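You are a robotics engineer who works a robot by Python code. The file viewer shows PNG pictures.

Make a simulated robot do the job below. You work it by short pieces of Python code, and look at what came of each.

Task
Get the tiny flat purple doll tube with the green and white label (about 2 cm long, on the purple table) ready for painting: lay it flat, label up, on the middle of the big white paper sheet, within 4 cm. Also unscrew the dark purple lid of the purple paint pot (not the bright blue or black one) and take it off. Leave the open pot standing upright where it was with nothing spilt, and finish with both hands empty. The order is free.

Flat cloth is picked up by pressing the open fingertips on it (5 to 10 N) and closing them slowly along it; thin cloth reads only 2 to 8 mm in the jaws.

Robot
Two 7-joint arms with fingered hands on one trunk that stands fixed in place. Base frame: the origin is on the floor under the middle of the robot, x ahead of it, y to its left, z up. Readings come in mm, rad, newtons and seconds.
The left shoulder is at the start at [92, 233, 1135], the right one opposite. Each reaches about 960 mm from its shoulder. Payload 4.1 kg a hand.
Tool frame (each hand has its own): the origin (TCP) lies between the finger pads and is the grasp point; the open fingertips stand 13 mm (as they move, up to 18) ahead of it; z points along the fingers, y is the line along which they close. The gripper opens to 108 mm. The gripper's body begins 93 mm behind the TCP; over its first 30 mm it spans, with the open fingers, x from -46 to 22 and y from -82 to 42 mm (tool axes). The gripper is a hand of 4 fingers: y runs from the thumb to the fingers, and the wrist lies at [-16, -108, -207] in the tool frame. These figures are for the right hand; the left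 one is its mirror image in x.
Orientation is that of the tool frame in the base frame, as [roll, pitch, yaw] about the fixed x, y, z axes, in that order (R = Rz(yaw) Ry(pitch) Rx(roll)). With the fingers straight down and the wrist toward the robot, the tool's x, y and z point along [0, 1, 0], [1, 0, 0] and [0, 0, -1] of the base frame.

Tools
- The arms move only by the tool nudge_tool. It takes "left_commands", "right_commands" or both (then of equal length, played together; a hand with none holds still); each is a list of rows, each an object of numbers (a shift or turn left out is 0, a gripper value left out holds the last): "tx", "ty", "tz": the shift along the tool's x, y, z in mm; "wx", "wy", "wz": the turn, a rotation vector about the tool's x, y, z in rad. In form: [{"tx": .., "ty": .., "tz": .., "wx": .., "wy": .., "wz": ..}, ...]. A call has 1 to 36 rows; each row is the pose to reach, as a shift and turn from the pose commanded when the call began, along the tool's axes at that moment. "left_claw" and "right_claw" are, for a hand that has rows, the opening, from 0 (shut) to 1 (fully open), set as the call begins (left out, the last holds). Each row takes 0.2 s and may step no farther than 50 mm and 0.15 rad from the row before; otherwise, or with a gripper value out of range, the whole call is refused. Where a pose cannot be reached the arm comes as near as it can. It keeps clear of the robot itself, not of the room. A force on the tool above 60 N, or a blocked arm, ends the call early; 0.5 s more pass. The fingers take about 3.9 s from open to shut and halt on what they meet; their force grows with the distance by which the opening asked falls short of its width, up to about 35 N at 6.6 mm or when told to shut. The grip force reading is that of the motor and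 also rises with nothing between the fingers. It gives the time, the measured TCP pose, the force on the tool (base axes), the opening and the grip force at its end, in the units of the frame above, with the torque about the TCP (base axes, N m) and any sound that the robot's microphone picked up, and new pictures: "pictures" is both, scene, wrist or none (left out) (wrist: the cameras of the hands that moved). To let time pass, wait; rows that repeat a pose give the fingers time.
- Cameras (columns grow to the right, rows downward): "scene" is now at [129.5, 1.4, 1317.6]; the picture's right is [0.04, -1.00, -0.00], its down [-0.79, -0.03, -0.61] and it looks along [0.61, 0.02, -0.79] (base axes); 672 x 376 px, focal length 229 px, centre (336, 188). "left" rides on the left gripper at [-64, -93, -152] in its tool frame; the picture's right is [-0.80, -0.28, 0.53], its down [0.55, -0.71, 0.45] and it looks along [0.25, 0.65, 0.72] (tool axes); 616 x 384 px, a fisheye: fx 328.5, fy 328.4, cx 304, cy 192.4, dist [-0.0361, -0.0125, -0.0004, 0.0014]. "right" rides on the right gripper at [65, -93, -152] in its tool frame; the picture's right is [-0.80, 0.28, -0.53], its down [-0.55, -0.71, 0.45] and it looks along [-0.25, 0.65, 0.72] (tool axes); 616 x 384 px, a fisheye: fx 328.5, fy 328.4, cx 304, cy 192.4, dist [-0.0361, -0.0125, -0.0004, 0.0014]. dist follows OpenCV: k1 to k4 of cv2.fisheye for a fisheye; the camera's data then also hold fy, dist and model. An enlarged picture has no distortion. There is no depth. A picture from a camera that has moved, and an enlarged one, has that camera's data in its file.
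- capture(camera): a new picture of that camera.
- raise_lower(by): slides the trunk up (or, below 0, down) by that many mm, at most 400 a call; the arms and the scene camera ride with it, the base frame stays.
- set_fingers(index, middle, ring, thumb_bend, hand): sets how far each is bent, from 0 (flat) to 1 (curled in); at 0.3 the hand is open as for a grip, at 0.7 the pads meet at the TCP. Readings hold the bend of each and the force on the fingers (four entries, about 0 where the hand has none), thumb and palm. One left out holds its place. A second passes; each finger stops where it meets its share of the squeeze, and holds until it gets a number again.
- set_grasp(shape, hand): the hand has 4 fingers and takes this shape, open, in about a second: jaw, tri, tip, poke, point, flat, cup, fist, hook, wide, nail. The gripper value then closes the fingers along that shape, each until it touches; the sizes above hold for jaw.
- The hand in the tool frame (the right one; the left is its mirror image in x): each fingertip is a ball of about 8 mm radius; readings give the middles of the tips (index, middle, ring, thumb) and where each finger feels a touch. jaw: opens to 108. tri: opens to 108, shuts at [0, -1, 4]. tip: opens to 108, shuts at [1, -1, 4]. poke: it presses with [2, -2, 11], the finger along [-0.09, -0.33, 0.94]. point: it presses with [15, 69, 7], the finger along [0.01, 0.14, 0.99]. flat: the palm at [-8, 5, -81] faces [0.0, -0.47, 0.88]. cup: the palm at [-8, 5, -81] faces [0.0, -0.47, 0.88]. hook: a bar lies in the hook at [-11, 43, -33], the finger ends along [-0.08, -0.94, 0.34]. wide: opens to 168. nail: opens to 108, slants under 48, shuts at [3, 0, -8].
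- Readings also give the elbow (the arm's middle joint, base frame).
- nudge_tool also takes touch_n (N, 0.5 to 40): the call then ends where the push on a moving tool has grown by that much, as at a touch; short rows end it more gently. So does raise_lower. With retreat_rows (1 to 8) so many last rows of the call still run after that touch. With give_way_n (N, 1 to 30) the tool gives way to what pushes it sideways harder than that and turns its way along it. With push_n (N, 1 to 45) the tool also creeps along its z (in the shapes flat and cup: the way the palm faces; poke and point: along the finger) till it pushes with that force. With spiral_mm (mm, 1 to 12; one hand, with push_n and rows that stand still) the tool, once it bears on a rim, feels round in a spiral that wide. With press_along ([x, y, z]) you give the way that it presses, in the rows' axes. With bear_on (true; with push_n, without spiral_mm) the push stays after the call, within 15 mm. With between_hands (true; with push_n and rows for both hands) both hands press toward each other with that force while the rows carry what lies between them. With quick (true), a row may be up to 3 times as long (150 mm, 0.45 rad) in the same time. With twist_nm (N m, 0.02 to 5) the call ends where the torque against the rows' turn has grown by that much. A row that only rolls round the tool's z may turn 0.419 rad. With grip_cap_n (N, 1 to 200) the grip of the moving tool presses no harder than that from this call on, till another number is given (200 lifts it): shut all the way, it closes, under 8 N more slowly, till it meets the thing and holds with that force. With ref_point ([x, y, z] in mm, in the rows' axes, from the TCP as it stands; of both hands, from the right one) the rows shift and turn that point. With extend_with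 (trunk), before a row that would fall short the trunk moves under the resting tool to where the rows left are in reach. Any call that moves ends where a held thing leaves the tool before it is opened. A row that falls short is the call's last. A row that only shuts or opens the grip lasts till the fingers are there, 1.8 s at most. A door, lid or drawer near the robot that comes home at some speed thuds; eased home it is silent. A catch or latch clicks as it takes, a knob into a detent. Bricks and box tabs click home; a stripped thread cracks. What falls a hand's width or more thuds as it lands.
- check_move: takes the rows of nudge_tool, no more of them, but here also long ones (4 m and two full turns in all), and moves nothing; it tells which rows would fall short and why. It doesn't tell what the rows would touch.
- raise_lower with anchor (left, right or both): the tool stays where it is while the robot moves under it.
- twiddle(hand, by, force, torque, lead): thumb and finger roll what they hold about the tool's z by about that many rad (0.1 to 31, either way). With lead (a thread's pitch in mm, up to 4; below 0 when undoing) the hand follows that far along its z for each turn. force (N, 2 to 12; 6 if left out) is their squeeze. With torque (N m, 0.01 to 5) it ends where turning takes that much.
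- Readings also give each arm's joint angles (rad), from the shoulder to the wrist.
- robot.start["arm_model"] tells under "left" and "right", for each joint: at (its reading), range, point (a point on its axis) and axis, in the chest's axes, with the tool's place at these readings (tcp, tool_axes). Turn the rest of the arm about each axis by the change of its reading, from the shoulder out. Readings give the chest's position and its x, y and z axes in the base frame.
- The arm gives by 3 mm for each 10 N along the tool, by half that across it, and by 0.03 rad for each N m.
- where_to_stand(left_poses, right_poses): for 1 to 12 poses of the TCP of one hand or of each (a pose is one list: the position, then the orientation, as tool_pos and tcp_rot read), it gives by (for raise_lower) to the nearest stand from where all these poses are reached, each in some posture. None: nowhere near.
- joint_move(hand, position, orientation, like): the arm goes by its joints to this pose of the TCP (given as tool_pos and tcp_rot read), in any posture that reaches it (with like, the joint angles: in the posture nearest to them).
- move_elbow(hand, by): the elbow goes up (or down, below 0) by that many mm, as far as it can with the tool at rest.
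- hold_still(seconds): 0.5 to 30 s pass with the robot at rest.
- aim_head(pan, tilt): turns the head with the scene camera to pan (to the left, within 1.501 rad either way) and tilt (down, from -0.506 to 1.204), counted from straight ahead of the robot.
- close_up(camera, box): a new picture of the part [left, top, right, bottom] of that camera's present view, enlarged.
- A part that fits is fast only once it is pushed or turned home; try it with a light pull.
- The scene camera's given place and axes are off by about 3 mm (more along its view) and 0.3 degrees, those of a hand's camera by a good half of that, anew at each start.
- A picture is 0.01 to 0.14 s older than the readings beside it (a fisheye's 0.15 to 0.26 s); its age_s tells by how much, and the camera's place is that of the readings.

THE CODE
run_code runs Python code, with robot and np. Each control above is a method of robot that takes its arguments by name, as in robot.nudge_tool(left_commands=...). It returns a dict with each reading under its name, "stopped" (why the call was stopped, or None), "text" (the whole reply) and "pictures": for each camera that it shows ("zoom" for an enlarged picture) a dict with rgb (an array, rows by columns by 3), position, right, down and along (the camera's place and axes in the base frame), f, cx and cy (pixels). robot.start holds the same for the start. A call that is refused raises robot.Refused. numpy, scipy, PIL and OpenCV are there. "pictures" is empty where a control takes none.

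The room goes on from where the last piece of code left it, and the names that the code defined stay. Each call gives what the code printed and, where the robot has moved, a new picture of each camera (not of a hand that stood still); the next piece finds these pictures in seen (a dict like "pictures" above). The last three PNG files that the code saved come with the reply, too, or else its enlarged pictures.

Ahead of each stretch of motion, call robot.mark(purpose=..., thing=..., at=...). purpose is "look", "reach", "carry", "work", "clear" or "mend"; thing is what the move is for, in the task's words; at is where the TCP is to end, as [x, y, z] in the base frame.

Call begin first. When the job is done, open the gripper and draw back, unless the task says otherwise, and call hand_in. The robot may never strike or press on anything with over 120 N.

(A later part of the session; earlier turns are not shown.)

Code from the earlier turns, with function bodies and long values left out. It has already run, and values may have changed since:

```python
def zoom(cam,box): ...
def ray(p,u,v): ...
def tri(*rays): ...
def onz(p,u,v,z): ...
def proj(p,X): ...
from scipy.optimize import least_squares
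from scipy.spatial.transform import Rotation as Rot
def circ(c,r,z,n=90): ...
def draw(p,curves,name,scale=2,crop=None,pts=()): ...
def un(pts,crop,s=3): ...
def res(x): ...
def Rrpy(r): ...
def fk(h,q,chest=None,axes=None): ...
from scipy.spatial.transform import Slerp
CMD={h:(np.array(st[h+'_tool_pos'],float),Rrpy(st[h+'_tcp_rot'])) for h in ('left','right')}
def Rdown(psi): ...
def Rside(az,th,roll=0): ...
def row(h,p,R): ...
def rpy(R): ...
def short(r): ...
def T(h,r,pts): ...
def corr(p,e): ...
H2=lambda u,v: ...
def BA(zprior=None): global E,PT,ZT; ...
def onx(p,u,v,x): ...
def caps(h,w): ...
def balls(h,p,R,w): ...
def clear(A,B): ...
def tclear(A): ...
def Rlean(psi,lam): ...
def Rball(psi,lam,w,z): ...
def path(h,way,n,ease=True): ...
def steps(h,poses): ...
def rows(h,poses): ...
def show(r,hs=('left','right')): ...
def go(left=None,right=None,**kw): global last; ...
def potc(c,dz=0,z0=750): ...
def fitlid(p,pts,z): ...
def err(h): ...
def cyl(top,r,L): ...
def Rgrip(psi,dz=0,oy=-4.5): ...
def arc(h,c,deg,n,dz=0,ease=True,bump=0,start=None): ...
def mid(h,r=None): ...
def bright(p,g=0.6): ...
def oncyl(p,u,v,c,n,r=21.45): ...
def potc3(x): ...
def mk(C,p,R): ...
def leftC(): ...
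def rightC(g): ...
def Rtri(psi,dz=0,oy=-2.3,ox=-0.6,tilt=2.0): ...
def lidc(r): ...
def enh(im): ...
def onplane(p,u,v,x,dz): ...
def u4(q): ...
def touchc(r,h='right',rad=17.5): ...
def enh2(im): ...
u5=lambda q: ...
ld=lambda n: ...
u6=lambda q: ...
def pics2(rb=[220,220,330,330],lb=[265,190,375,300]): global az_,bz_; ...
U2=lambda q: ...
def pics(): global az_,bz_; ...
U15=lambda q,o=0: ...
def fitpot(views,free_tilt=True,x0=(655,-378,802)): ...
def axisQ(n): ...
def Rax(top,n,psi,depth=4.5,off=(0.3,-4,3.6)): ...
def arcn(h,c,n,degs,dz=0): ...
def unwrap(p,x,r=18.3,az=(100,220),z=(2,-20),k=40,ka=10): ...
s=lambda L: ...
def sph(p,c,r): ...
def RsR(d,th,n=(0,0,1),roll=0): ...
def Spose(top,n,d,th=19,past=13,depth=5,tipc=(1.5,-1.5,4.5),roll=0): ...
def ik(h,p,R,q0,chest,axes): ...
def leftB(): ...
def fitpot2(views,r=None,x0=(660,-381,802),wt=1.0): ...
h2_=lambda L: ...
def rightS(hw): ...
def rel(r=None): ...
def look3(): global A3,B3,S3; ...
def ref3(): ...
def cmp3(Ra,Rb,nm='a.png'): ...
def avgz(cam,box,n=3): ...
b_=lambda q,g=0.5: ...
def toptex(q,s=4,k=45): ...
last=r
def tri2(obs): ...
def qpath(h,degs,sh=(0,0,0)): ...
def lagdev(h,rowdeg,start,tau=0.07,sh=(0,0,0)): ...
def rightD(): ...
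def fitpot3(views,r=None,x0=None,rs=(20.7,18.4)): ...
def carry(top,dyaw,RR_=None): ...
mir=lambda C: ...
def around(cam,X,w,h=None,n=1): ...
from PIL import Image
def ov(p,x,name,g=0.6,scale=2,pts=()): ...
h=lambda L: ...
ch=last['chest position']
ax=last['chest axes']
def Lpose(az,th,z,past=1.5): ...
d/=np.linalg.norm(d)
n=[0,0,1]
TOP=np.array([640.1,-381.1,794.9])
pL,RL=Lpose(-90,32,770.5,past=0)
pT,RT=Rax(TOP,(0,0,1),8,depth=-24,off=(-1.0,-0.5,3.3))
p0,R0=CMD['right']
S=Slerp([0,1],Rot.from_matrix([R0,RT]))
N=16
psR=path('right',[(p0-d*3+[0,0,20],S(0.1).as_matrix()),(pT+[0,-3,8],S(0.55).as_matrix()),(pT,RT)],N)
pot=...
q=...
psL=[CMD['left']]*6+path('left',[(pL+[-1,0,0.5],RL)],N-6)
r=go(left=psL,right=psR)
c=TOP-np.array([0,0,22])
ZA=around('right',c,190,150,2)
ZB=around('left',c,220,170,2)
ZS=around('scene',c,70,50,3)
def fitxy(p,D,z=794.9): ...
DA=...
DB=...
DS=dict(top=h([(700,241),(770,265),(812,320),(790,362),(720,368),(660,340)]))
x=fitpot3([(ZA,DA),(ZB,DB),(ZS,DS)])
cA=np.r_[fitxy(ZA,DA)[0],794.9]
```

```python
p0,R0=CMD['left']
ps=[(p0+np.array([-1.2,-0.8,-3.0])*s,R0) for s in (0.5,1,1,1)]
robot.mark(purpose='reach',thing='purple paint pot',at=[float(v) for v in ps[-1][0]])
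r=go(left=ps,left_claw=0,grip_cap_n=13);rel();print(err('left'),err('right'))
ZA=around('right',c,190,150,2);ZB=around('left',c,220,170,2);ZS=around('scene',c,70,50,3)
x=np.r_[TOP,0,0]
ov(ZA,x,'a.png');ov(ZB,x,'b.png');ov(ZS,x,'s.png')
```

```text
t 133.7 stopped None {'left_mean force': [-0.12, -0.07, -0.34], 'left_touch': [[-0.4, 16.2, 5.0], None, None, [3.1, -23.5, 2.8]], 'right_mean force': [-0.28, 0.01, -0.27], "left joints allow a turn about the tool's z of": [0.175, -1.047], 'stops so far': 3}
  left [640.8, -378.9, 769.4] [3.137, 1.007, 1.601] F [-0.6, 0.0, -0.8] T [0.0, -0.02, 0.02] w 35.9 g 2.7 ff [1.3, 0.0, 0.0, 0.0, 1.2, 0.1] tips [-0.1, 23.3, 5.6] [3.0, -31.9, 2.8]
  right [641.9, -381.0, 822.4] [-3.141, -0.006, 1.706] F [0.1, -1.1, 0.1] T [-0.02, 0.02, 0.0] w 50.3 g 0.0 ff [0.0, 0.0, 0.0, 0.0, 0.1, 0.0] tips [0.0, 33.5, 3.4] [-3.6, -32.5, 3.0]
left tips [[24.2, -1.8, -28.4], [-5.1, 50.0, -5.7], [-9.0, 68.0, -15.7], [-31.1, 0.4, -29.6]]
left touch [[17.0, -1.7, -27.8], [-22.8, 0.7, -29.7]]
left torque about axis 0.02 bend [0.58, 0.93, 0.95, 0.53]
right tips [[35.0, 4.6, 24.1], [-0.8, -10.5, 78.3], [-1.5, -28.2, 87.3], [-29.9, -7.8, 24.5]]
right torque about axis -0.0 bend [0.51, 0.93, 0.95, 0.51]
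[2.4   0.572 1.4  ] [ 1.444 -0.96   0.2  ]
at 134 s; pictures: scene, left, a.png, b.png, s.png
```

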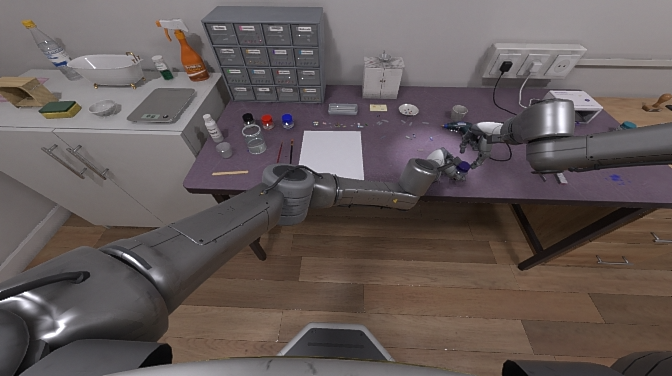

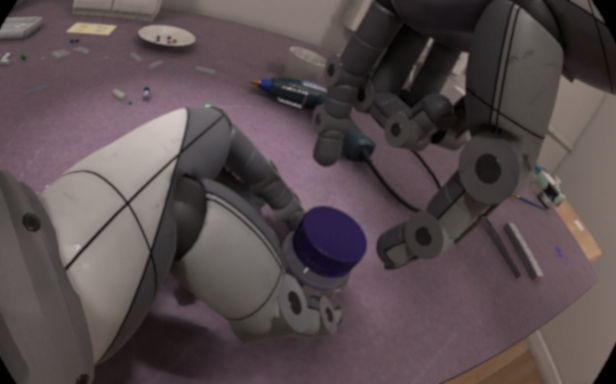

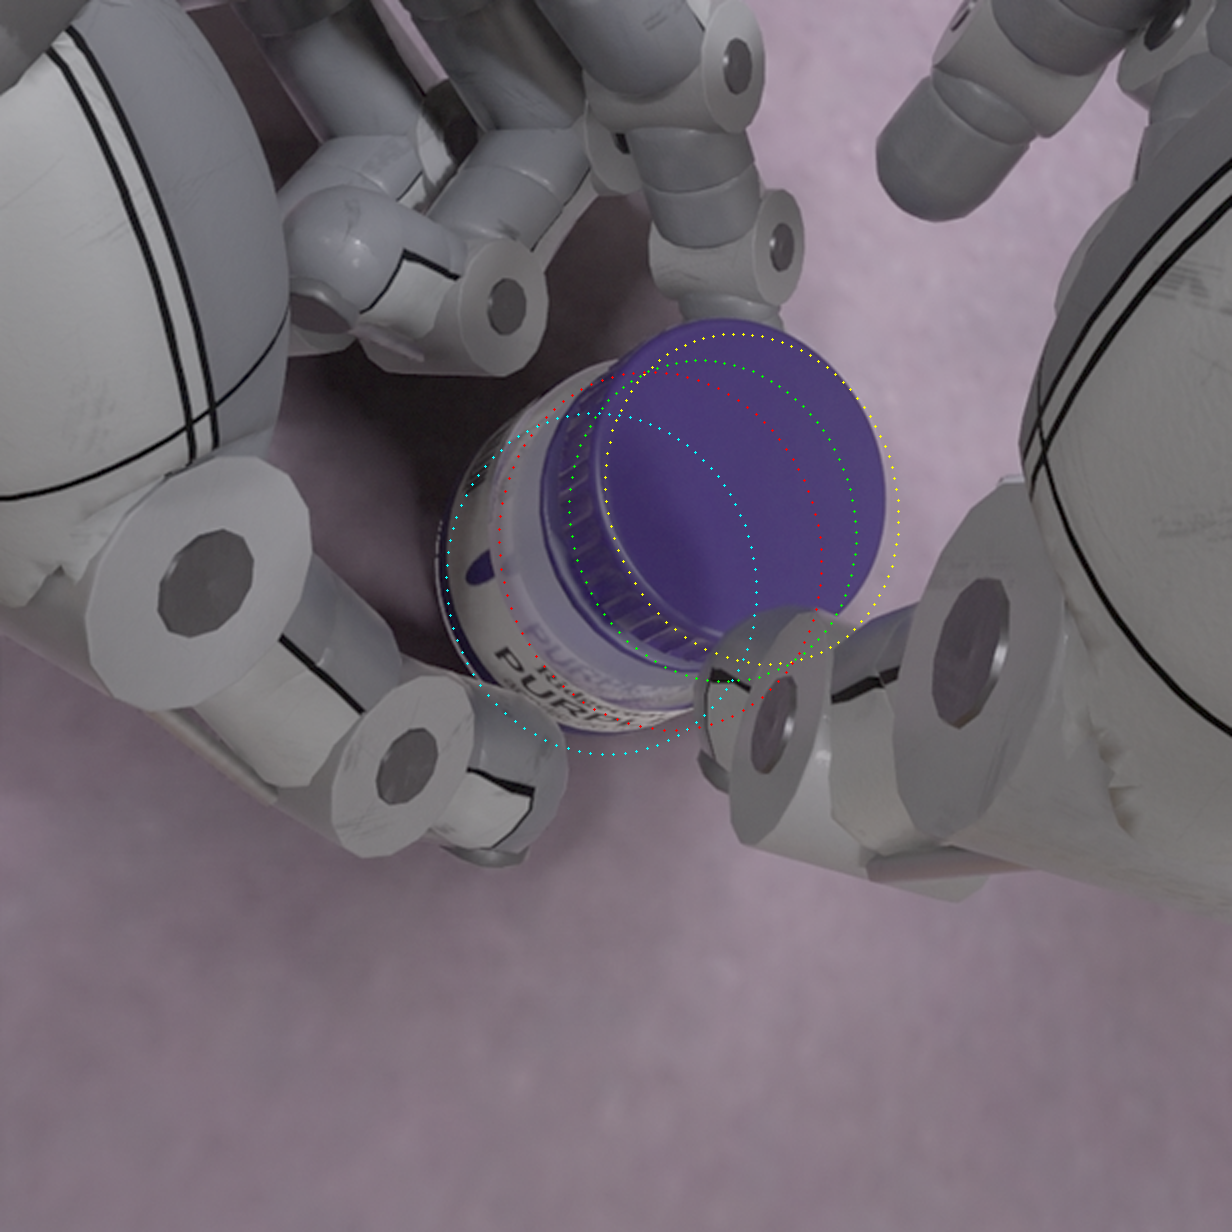

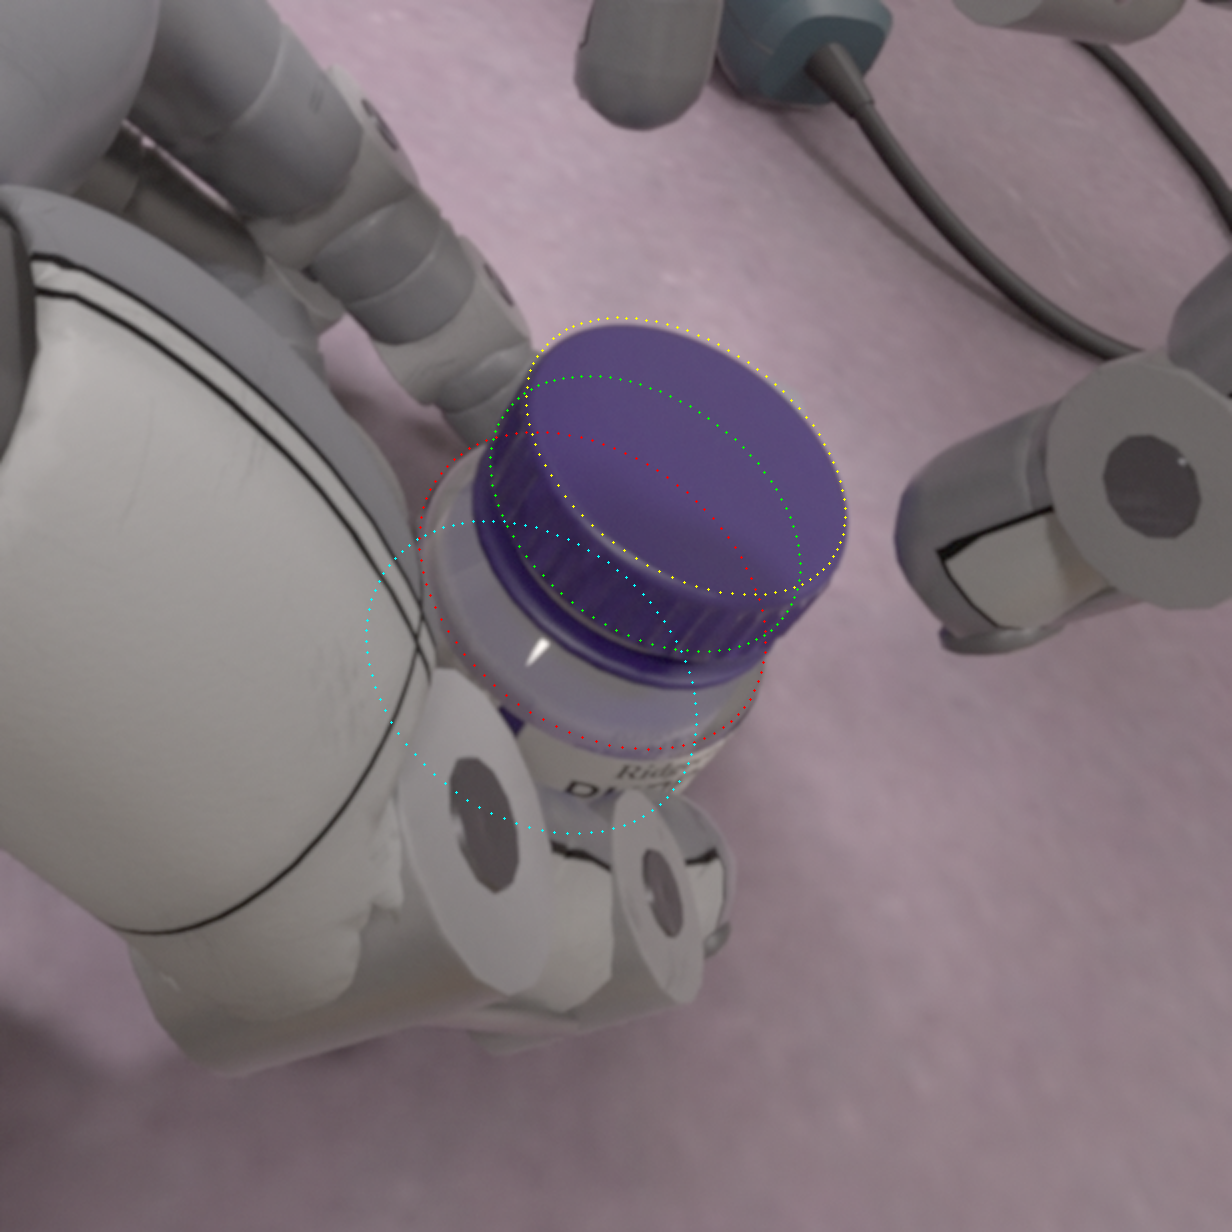

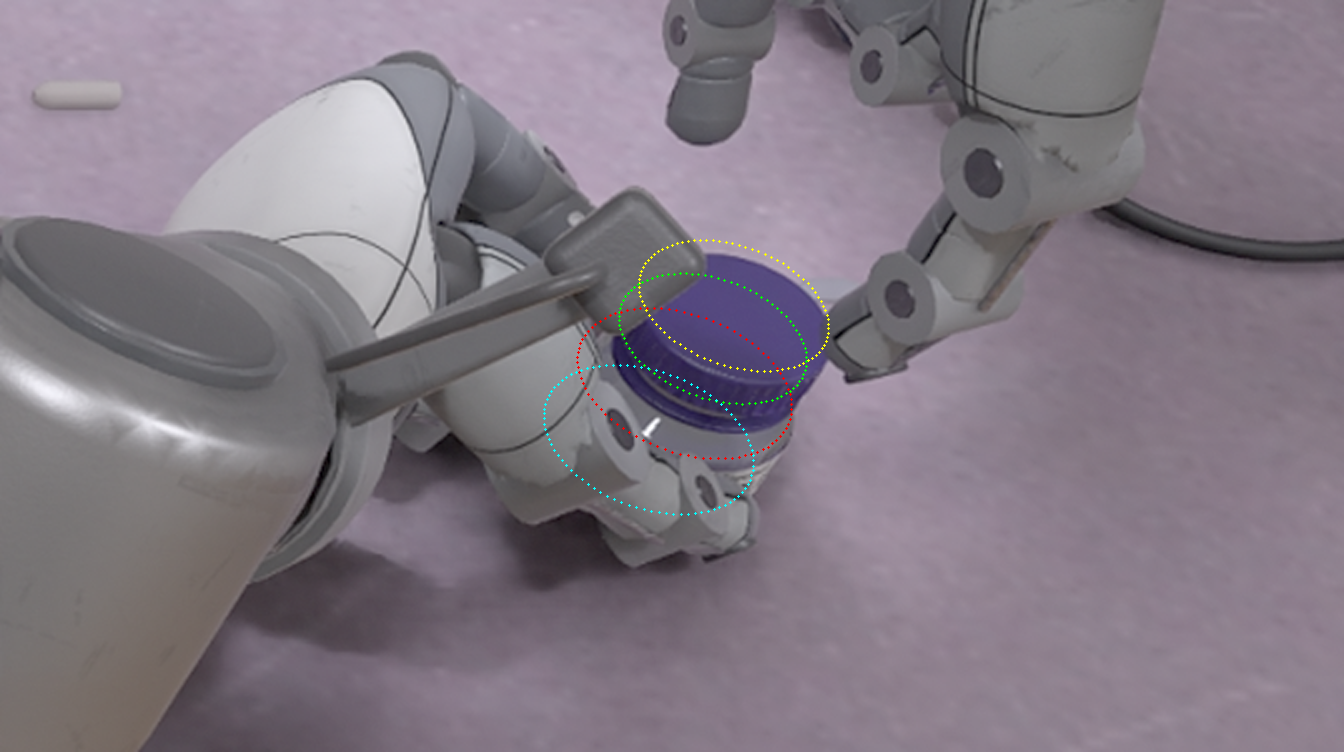

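```python
tgt=np.array([639.8,-378.3,794.9-3.6])
dp=tgt-mid('right');print(dp)
p0,R0=CMD['right']
ps=path('right',[(p0+dp+[0,0,0.6],R0)],5)
robot.mark(purpose='reach',thing='lid of the purple paint pot',at=[float(v) for v in ps[-1][0]])
r=go(right=ps+[ps[-1]],touch_n=4);rel();print(err('left'),err('right'),mid('right'))
ZA=around('right',c,190,150,2);ZB=around('left',c,220,170,2);ZS=around('scene',c,70,50,3)
x=np.r_[TOP,0,0]
ov(ZA,x,'a.png');ov(ZB,x,'b.png',pts=T('right',r,r['right_fingertips'])[[0,3]]);ov(ZS,x,'s.png',pts=T('right',r,r['right_fingertips'])[[0,3]])
```

```text
[ -2.834   4.397 -27.889]
t 135.5 stopped None {'left_touch': [[0.6, 16.1, 4.6], None, None, [1.4, -24.9, 3.0]], 'right_touch': [[2.0, 35.1, 12.9], None, None, None], "right joints allow a turn about the tool's z of": [2.269, -6.109], 'stops so far': 3}
  left [640.1, -378.4, 767.9] [-3.132, 1.008, 1.615] F [0.1, 0.2, 1.4] T [-0.05, 0.08, 0.04] w 33.4 g 13.7 ff [12.5, 0.0, 0.0, 0.1, 12.1, 0.0] tips [-0.9, 20.9, 4.0] [3.0, -30.1, 3.1]
  right [640.6, -378.3, 795.1] [3.141, -0.005, 1.703] F [0.8, -1.1, 0.7] T [-0.02, -0.06, -0.08] w 51.0 g 0.0 ff [0.0, 0.1, 0.0, 0.0, 0.1, 0.1] tips [0.0, 33.5, 3.4] [-3.6, -32.5, 3.0]
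left tips [[21.0, -0.4, -28.5], [-3.2, 61.8, -1.2], [-8.1, 76.0, -11.9], [-30.1, 0.6, -31.0]]
left touch [[16.2, -0.3, -30.0], [-24.8, 0.0, -29.7]]
left torque about axis 0.04 bend [0.6, 1.0, 1.0, 0.55]
right tips [[33.7, 7.2, -3.2], [-2.2, -7.8, 51.0], [-2.9, -25.4, 60.1], [-31.2, -5.0, -2.8]]
right touch [[35.0, 9.5, -12.7]]
right torque about axis -0.08 bend [0.5, 0.93, 0.95, 0.51]
[ 1.7    1.072 -0.1  ] [ 2.978 -2.657  0.189] [ 641.333 -380.002  791.891]
at 136 s; pictures: scene, right, a.png, b.png, s.png
```

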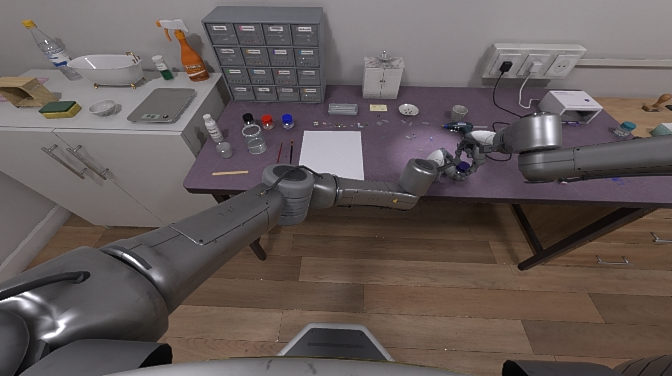

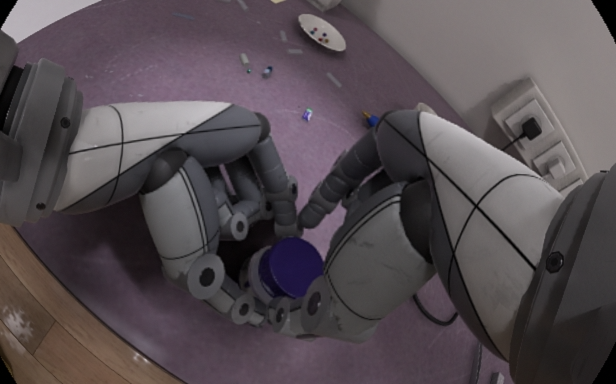

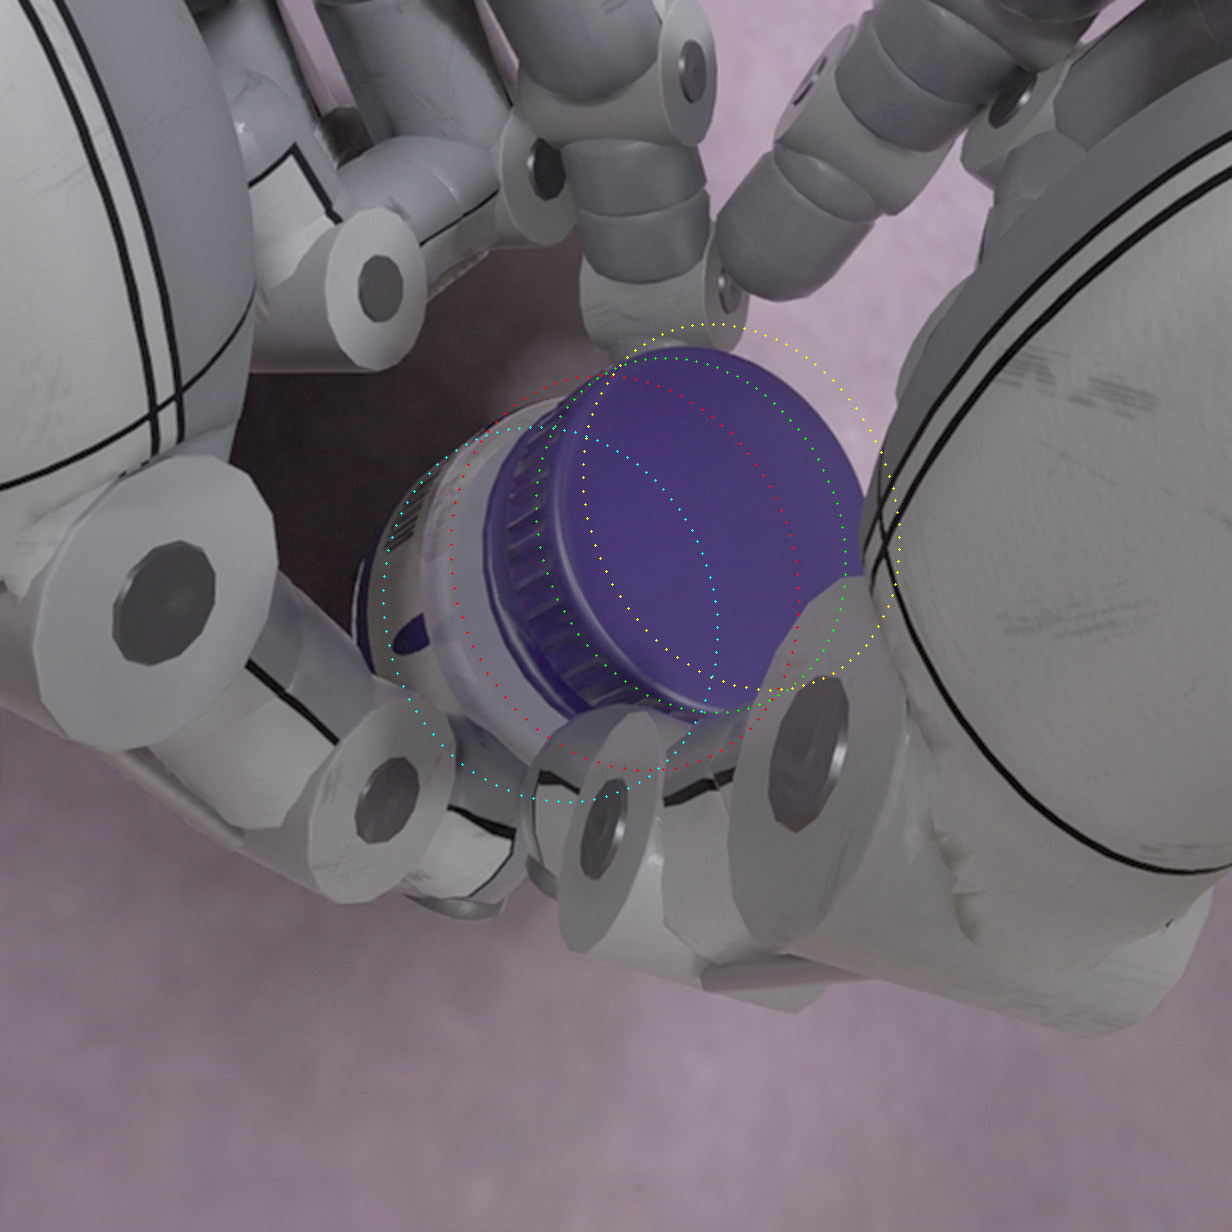

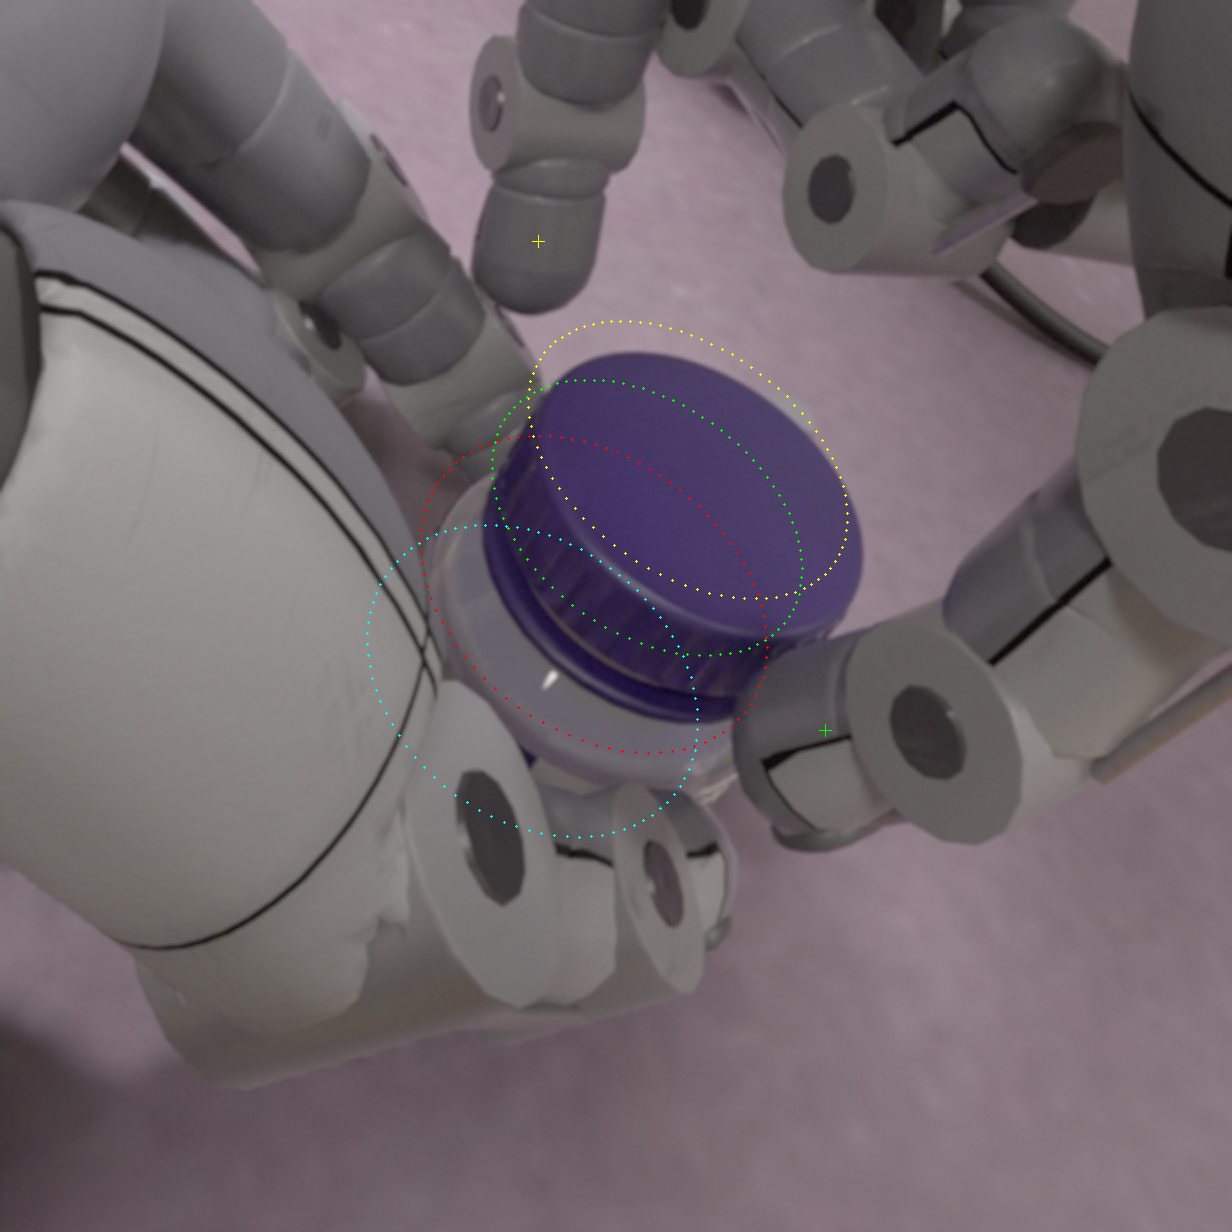

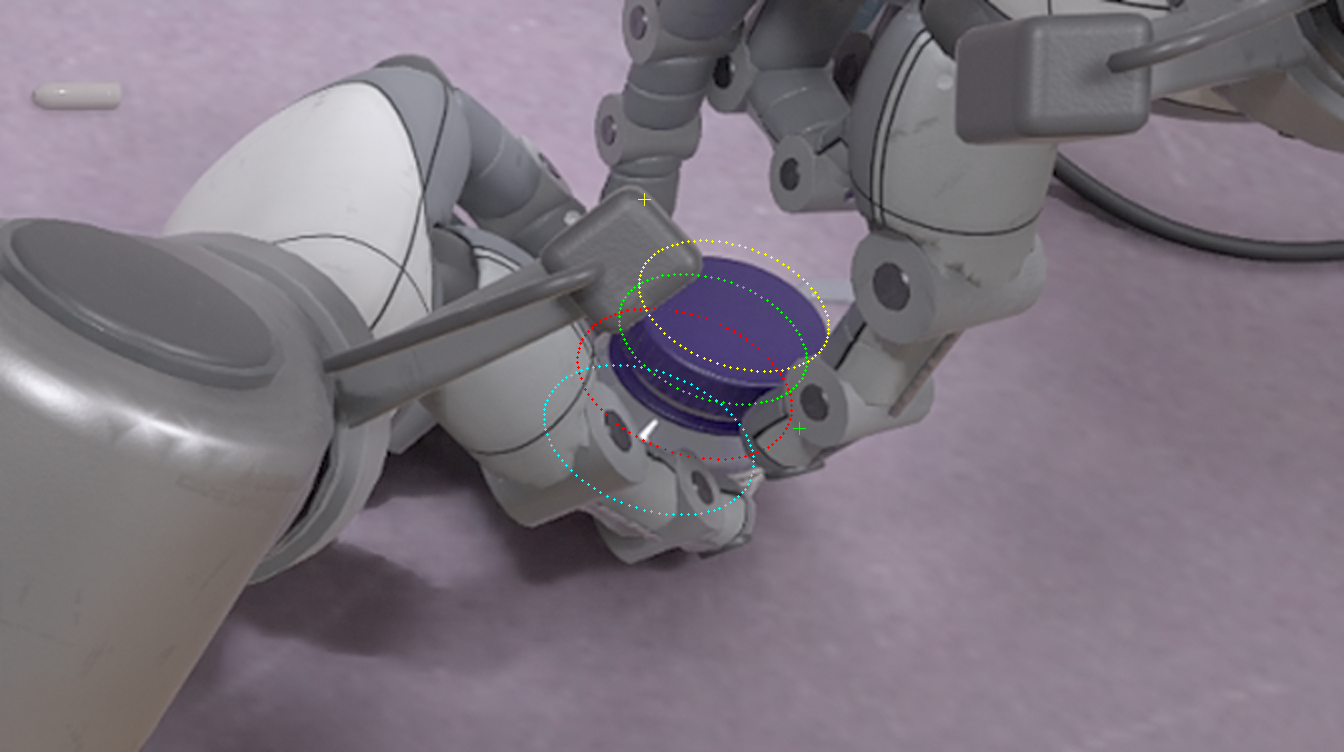

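```python
DA=dict(top=h([(556,490),(570,420),(620,365),(690,346),(770,380),(835,445),(863,505),(565,565),(605,640),(660,690),(725,710)]))
DB=dict(top=h([(538,430),(560,378),(640,352),(740,382),(820,450),(862,545),(840,612),(770,635),(690,620),(615,568),(560,500)]))
DS=dict(top=h([(715,256),(785,280),(828,335),(805,378),(740,385),(675,355)]))
for z in (793.5,794.9,796.5):
    print(z,fitxy(ZA,DA,z),fitxy(ZB,DB,z),fitxy(ZS,DS,z))
x=fitpot3([(ZA,DA),(ZB,DB),(ZS,DS)])
cA=np.r_[fitxy(ZA,DA)[0],794.9]
print(oncyl(ZA,205,318,cA,n))
```

```text
793.5 (array([ 637. , -380.1]), np.float64(0.21), np.float64(-0.05)) (array([ 637.1, -382.6]), np.float64(0.2), np.float64(0.42)) (array([ 637.4, -381.4]), np.float64(0.17), np.float64(0.2))
794.9 (array([ 636.1, -379.7]), np.float64(0.22), np.float64(-0.19)) (array([ 636. , -381.5]), np.float64(0.19), np.float64(0.18)) (array([ 636. , -380.4]), np.float64(0.17), np.float64(0.16))
796.5 (array([ 635.1, -379.2]), np.float64(0.25), np.float64(-0.35)) (array([ 634.7, -380.1]), np.float64(0.19), np.float64(-0.08)) (array([ 634.5, -379.2]), np.float64(0.16), np.float64(0.11))
[ 635.128 -379.881  796.106   -0.002   -0.006] 0.4591232703326253
(np.float64(137.41881535824888), np.float64(-27.697539992015322))
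at 136 s; pictures: none, as the robot has not moved
```

```python
TOP=np.array([635.8,-380.1,795.2])
m=mid('right');tgt=np.array([636.0,-380.3,791.7])
Q=Rot.from_rotvec([0,0,np.radians(-8)]).as_matrix()
p0,R0=CMD['right'];pm=np.array(last['right_tool_pos'])
p1=p0+(tgt+Q@(pm-m)-pm)
ps=path('right',[(p1,Q@R0)],3)
robot.mark(purpose='reach',thing='lid of the purple paint pot',at=[float(v) for v in p1+err('right')])
r=go(right=ps,right_claw=0.41);rel();print(err('left'),err('right'),mid('right'))
```

```text
t 136.6 stopped None {'left_touch': [[-0.5, 16.6, 4.0], None, None, [2.5, -24.4, 2.4]], 'right_touch': [[2.0, 33.5, 12.6], None, None, None], "right joints allow a turn about the tool's z of": [2.094, -6.283], 'stops so far': 3}
  left [640.3, -378.4, 768.0] [-3.138, 1.007, 1.61] F [0.3, 0.1, 1.6] T [0.0, 0.04, -0.03] w 33.6 g 14.1 ff [12.0, 0.1, 0.1, 0.1, 12.3, 0.0] tips [-0.9, 20.9, 4.0] [3.0, -30.1, 3.1]
  right [635.2, -377.9, 795.4] [3.137, 0.0, 1.567] F [-0.3, -0.1, 0.6] T [0.02, -0.04, 0.02] w 43.1 g 0.1 ff [0.0, 0.1, 0.1, 0.0, 0.1, 0.1] tips [0.9, 31.2, 5.3] [-2.7, -30.9, 2.9]
left tips [[25.5, -1.4, -28.6], [1.2, 60.8, -1.4], [-3.6, 75.0, -12.1], [-25.6, -0.4, -31.3]]
left touch [[21.2, -1.3, -28.9], [-19.9, 0.1, -30.5]]
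left torque about axis -0.03 bend [0.6, 1.0, 1.0, 0.55]
right tips [[30.6, 3.0, -5.0], [-4.9, -7.7, 51.1], [-8.1, -25.0, 60.2], [-31.5, -0.4, -2.8]]
right touch [[33.0, 4.1, -12.2]]
right torque about axis 0.02 bend [0.52, 0.93, 0.95, 0.55]
[1.9   1.072 0.   ] [ 2.666 -2.045  0.68 ] [ 635.365 -378.801  791.301]
at 137 s; pictures: scene, right
```

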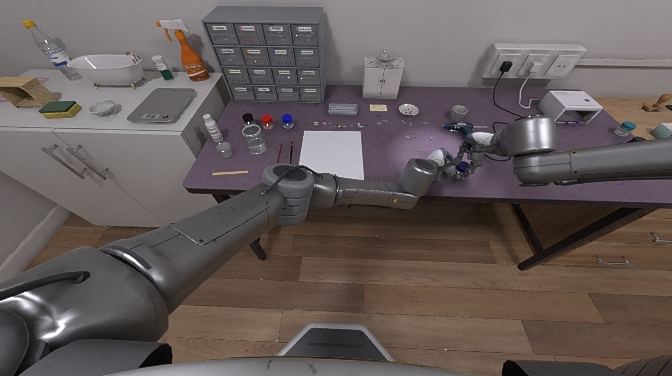

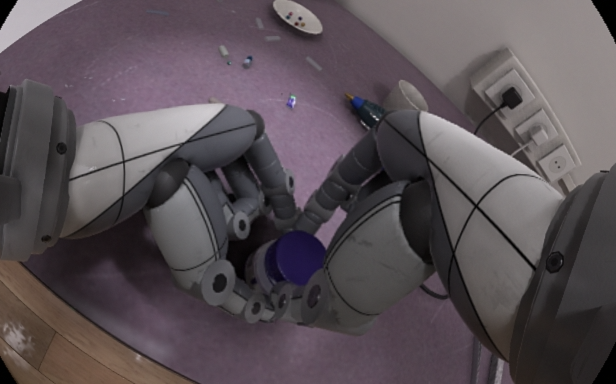

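```python
c=TOP+np.array([0,8,-10])
ZA=around('right',c,170,130,2);ZB=around('left',c,200,160,2)
for p,nm in ((ZA,'a.png'),(ZB,'b.png')):
    q=dict(p);q['rgb']=b_(p,0.55);draw(q,[],nm,scale=2,pts=list(T('right',r,r['right_fingertips'])[[0,3]])+list(T('right',r,r['right_touch'][0]))+list(T('left',r,r['left_fingertips'])[[0,3]]))
```

```text
at 137 s; pictures: a.png, b.png
```

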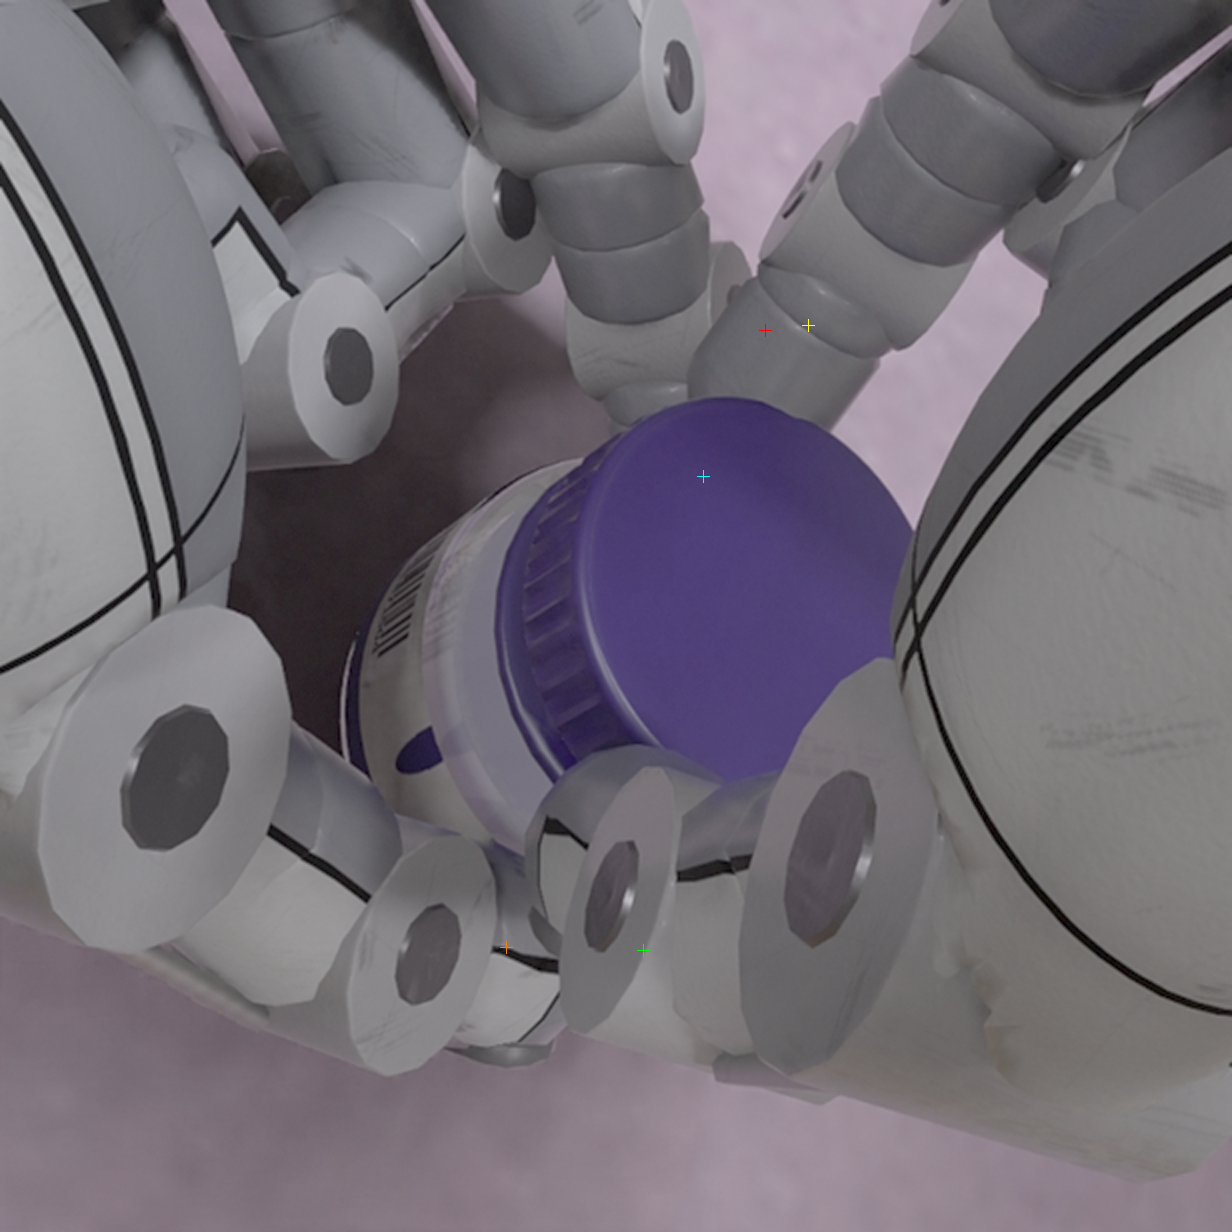

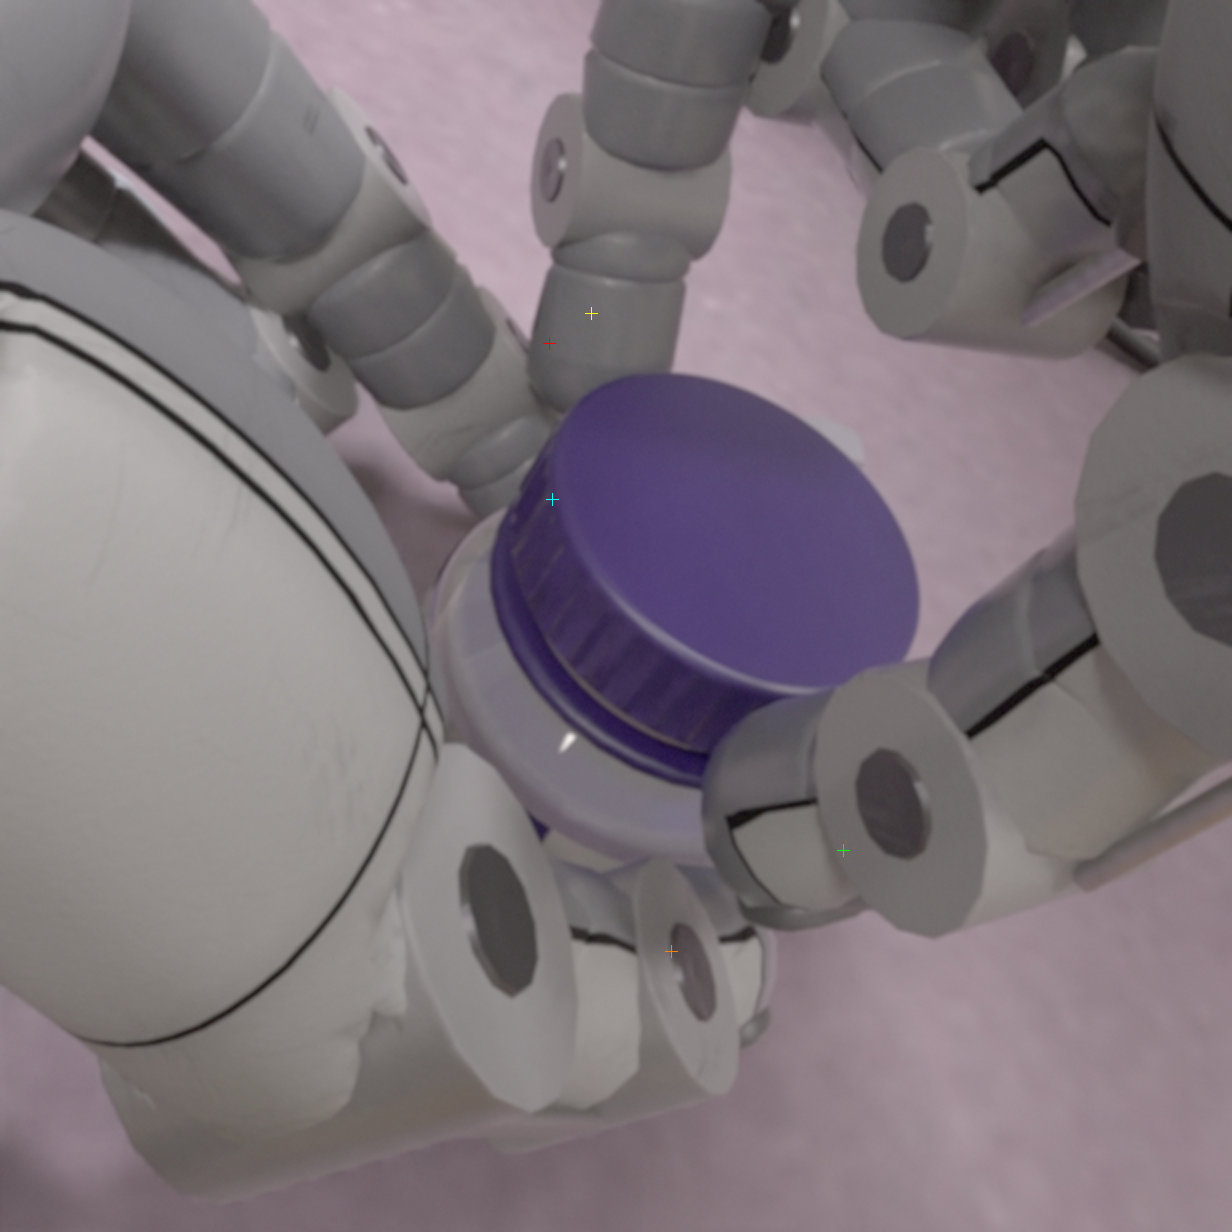

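```python
def tri_(a,b):
    (u,v),=h([a]);(u2,v2),=h([b])
    o1,d1=ray(ZA,u,v);o2,d2=ray(ZB,u2,v2)
    t=np.linalg.lstsq(np.c_[d1,-d2],o2-o1,rcond=None)[0];X1=o1+d1*t[0];X2=o2+d2*t[1];return (X1+X2)/2,np.linalg.norm(X1-X2)
pl=np.array(last['left_tool_pos']);Rl=Rrpy(last['left_tcp_rot'])
for nm,a,b in (('tIP',(428,953),(693,972)),('tMCP',(175,777),(498,920)),('iPIP',(678,77),(385,155)),('iDIP',(737,308),(520,337)),('R tIP',(612,895),(893,803))):
    X,e=tri_(a,b);print(nm,(X-TOP).round(1),round(e,1),(Rl.T@(X-pl)).round(1))
for a in ((348,367),(515,203)):
    (u,v),=h([a]);o,d_=ray(ZA,u,v)
    for xo in (0,2):
        X=o+d_*((pl+Rl[:,0]*xo-o)@Rl[:,0])/(d_@Rl[:,0]);print((X-TOP).round(1),(Rl.T@(X-pl)).round(1))
```

```text
tIP [-38.3  14.1  -7.2] 0.7 [ -9.4 -42.3 -22.4]
tMCP [-44.4  41.5  15.4] 1.0 [-13.7 -47.5 -57.8]
iPIP [39.  27.5  4.7] 0.4 [-13.9  35.4 -37.8]
iDIP [ 32.7   7.9 -11.4] 0.1 [-10.6  28.3 -12.9]
R tIP [-39.5  12.8  19.8] 1.7 [-32.9 -43.7 -35.8]
[-1.6 40.9 -2.3] [  0.   -4.7 -46.6]
[ 0.1 40.4 -5. ] [  2.   -3.1 -44.7]
[25.8 33.3 -7.8] [ -0.   22.4 -36.4]
[ 28.   32.7 -10.6] [  2.   24.5 -34.4]
at 137 s; pictures: none, as the robot has not moved
```

```python
p0,R0=CMD['right']
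ps=path('right',[(p0+[0.4,-4.2,0.4],R0)],2)
r=go(right=ps);rel();print(mid('right'))
ZA0=around('right',c,170,130,2);ZB0=around('left',c,200,160,2)
assert not r['stopped']
robot.mark(purpose='work',thing='lid of the purple paint pot',at=[float(v) for v in r['right_tool_pos']])
r=robot.twiddle(hand='right',by=-1.2,force=6,lead=-2.5);last=r;show(r);rel();print(r['text'][:400])
ZA=around('right',c,170,130,2);ZB=around('left',c,200,160,2)
Image.fromarray(np.vstack([np.hstack([b_(ZA0),b_(ZB0)]),np.hstack([b_(ZA),b_(ZB)])])).save('a.png')
```

```text
t 137.5 stopped None {'left_touch': [[-0.2, 16.2, 3.4], None, None, [2.3, -23.7, 3.0]], "right joints allow a turn about the tool's z of": [2.094, -6.283], 'stops so far': 3}
  left [640.2, -378.5, 768.0] [-3.138, 1.007, 1.61] F [-0.9, 0.2, 1.2] T [-0.02, 0.03, -0.04] w 33.6 g 13.5 ff [12.2, 0.1, 0.1, 0.0, 12.4, 0.1] tips [-0.9, 20.9, 4.0] [3.0, -30.1, 3.1]
  right [635.3, -382.1, 795.2] [3.137, 0.0, 1.569] F [-0.3, -0.7, 0.5] T [0.01, 0.0, -0.01] w 42.9 g 0.0 ff [0.1, 0.0, 0.0, 0.0, 0.0, 0.1] tips [0.4, 30.2, 4.9] [-3.0, -29.4, 2.5]
left tips [[25.4, -1.5, -28.6], [1.1, 60.7, -1.4], [-3.7, 74.9, -12.1], [-25.7, -0.5, -31.3]]
left touch [[20.7, -0.8, -28.9], [-19.2, -0.6, -30.7]]
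left torque about axis -0.04 bend [0.6, 1.0, 1.0, 0.55]
right tips [[29.7, -1.7, -4.8], [-4.8, -11.9, 50.9], [-7.9, -29.2, 60.0], [-29.9, -4.9, -2.6]]
right torque about axis -0.01 bend [0.52, 0.93, 0.95, 0.54]
[ 635.715 -383.401  791.502]
t 144.8 stopped None {'left_mean force': [-0.84, -0.12, 1.93], 'left_touch': [[-0.1, 16.0, 3.8], None, None, [1.7, -24.6, 2.9]], 'right_mean force': [0.56, 0.44, 0.38], 'stops so far': 3, 'fingers rolled': -1.204, 'strokes': 2}
  left [640.2, -378.5, 768.0] [-3.138, 1.007, 1.61] F [0.4, 0.0, 1.7] T [0.03, 0.03, -0.03] w 32.9 g 13.3 ff [12.2, 0.0, 0.0, 0.0, 12.4, 0.0] tips [-0.9, 20.9, 4.0] [3.0, -30.1, 3.1]
  right [635.6, -381.0, 796.0] [-3.137, -0.002, 2.769] F [0.5, -1.0, 0.2] T [-0.02, 0.03, 0.04] w 40.8 g 0.2 ff [0.0, 0.0, 0.0, 0.0, 0.0, 0.0] tips [0.0, 28.9, 4.2] [-2.7, -28.4, 3.4]
left tips [[25.4, -1.5, -28.6], [1.1, 60.7, -1.4], [-3.7, 74.9, -12.1], [-25.7, -0.5, -31.3]]
left touch [[20.5, -1.1, -29.2], [-20.1, -0.8, -30.1]]
left torque about axis -0.03 bend [0.6, 1.0, 1.0, 0.55]
right tips [[10.3, 26.0, -3.5], [7.2, -8.1, 52.0], [23.0, -16.9, 60.0], [-8.0, -28.3, -2.5]]
right torque about axis 0.04 bend [0.53, 0.94, 0.95, 0.55]
t: 144.8
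left_tool_pos: [640.2, -378.5, 768.0]
left_tcp_rot: [-3.138, 1.007, 1.61]
left_contact_force: [0.4, 0.0, 1.7]
left_mean force: [-0.84, -0.12, 1.93]
left_torque: [0.03, 0.03, -0.03]
left_width: 32.9
left_gripper_force: 13.3
left_shape: tip
left_bend: [0.6, 1.0, 1.0, 0.55]
left_finger forces: [12.2, 0.0, 0.0, 0.0, 12.4, 0.0]
left_fingertips: [[-0.9, 20.9, 4.0], [9.8, -1.2, -63.8], [26.5, -5
at 145 s; pictures: scene, right, a.png
```

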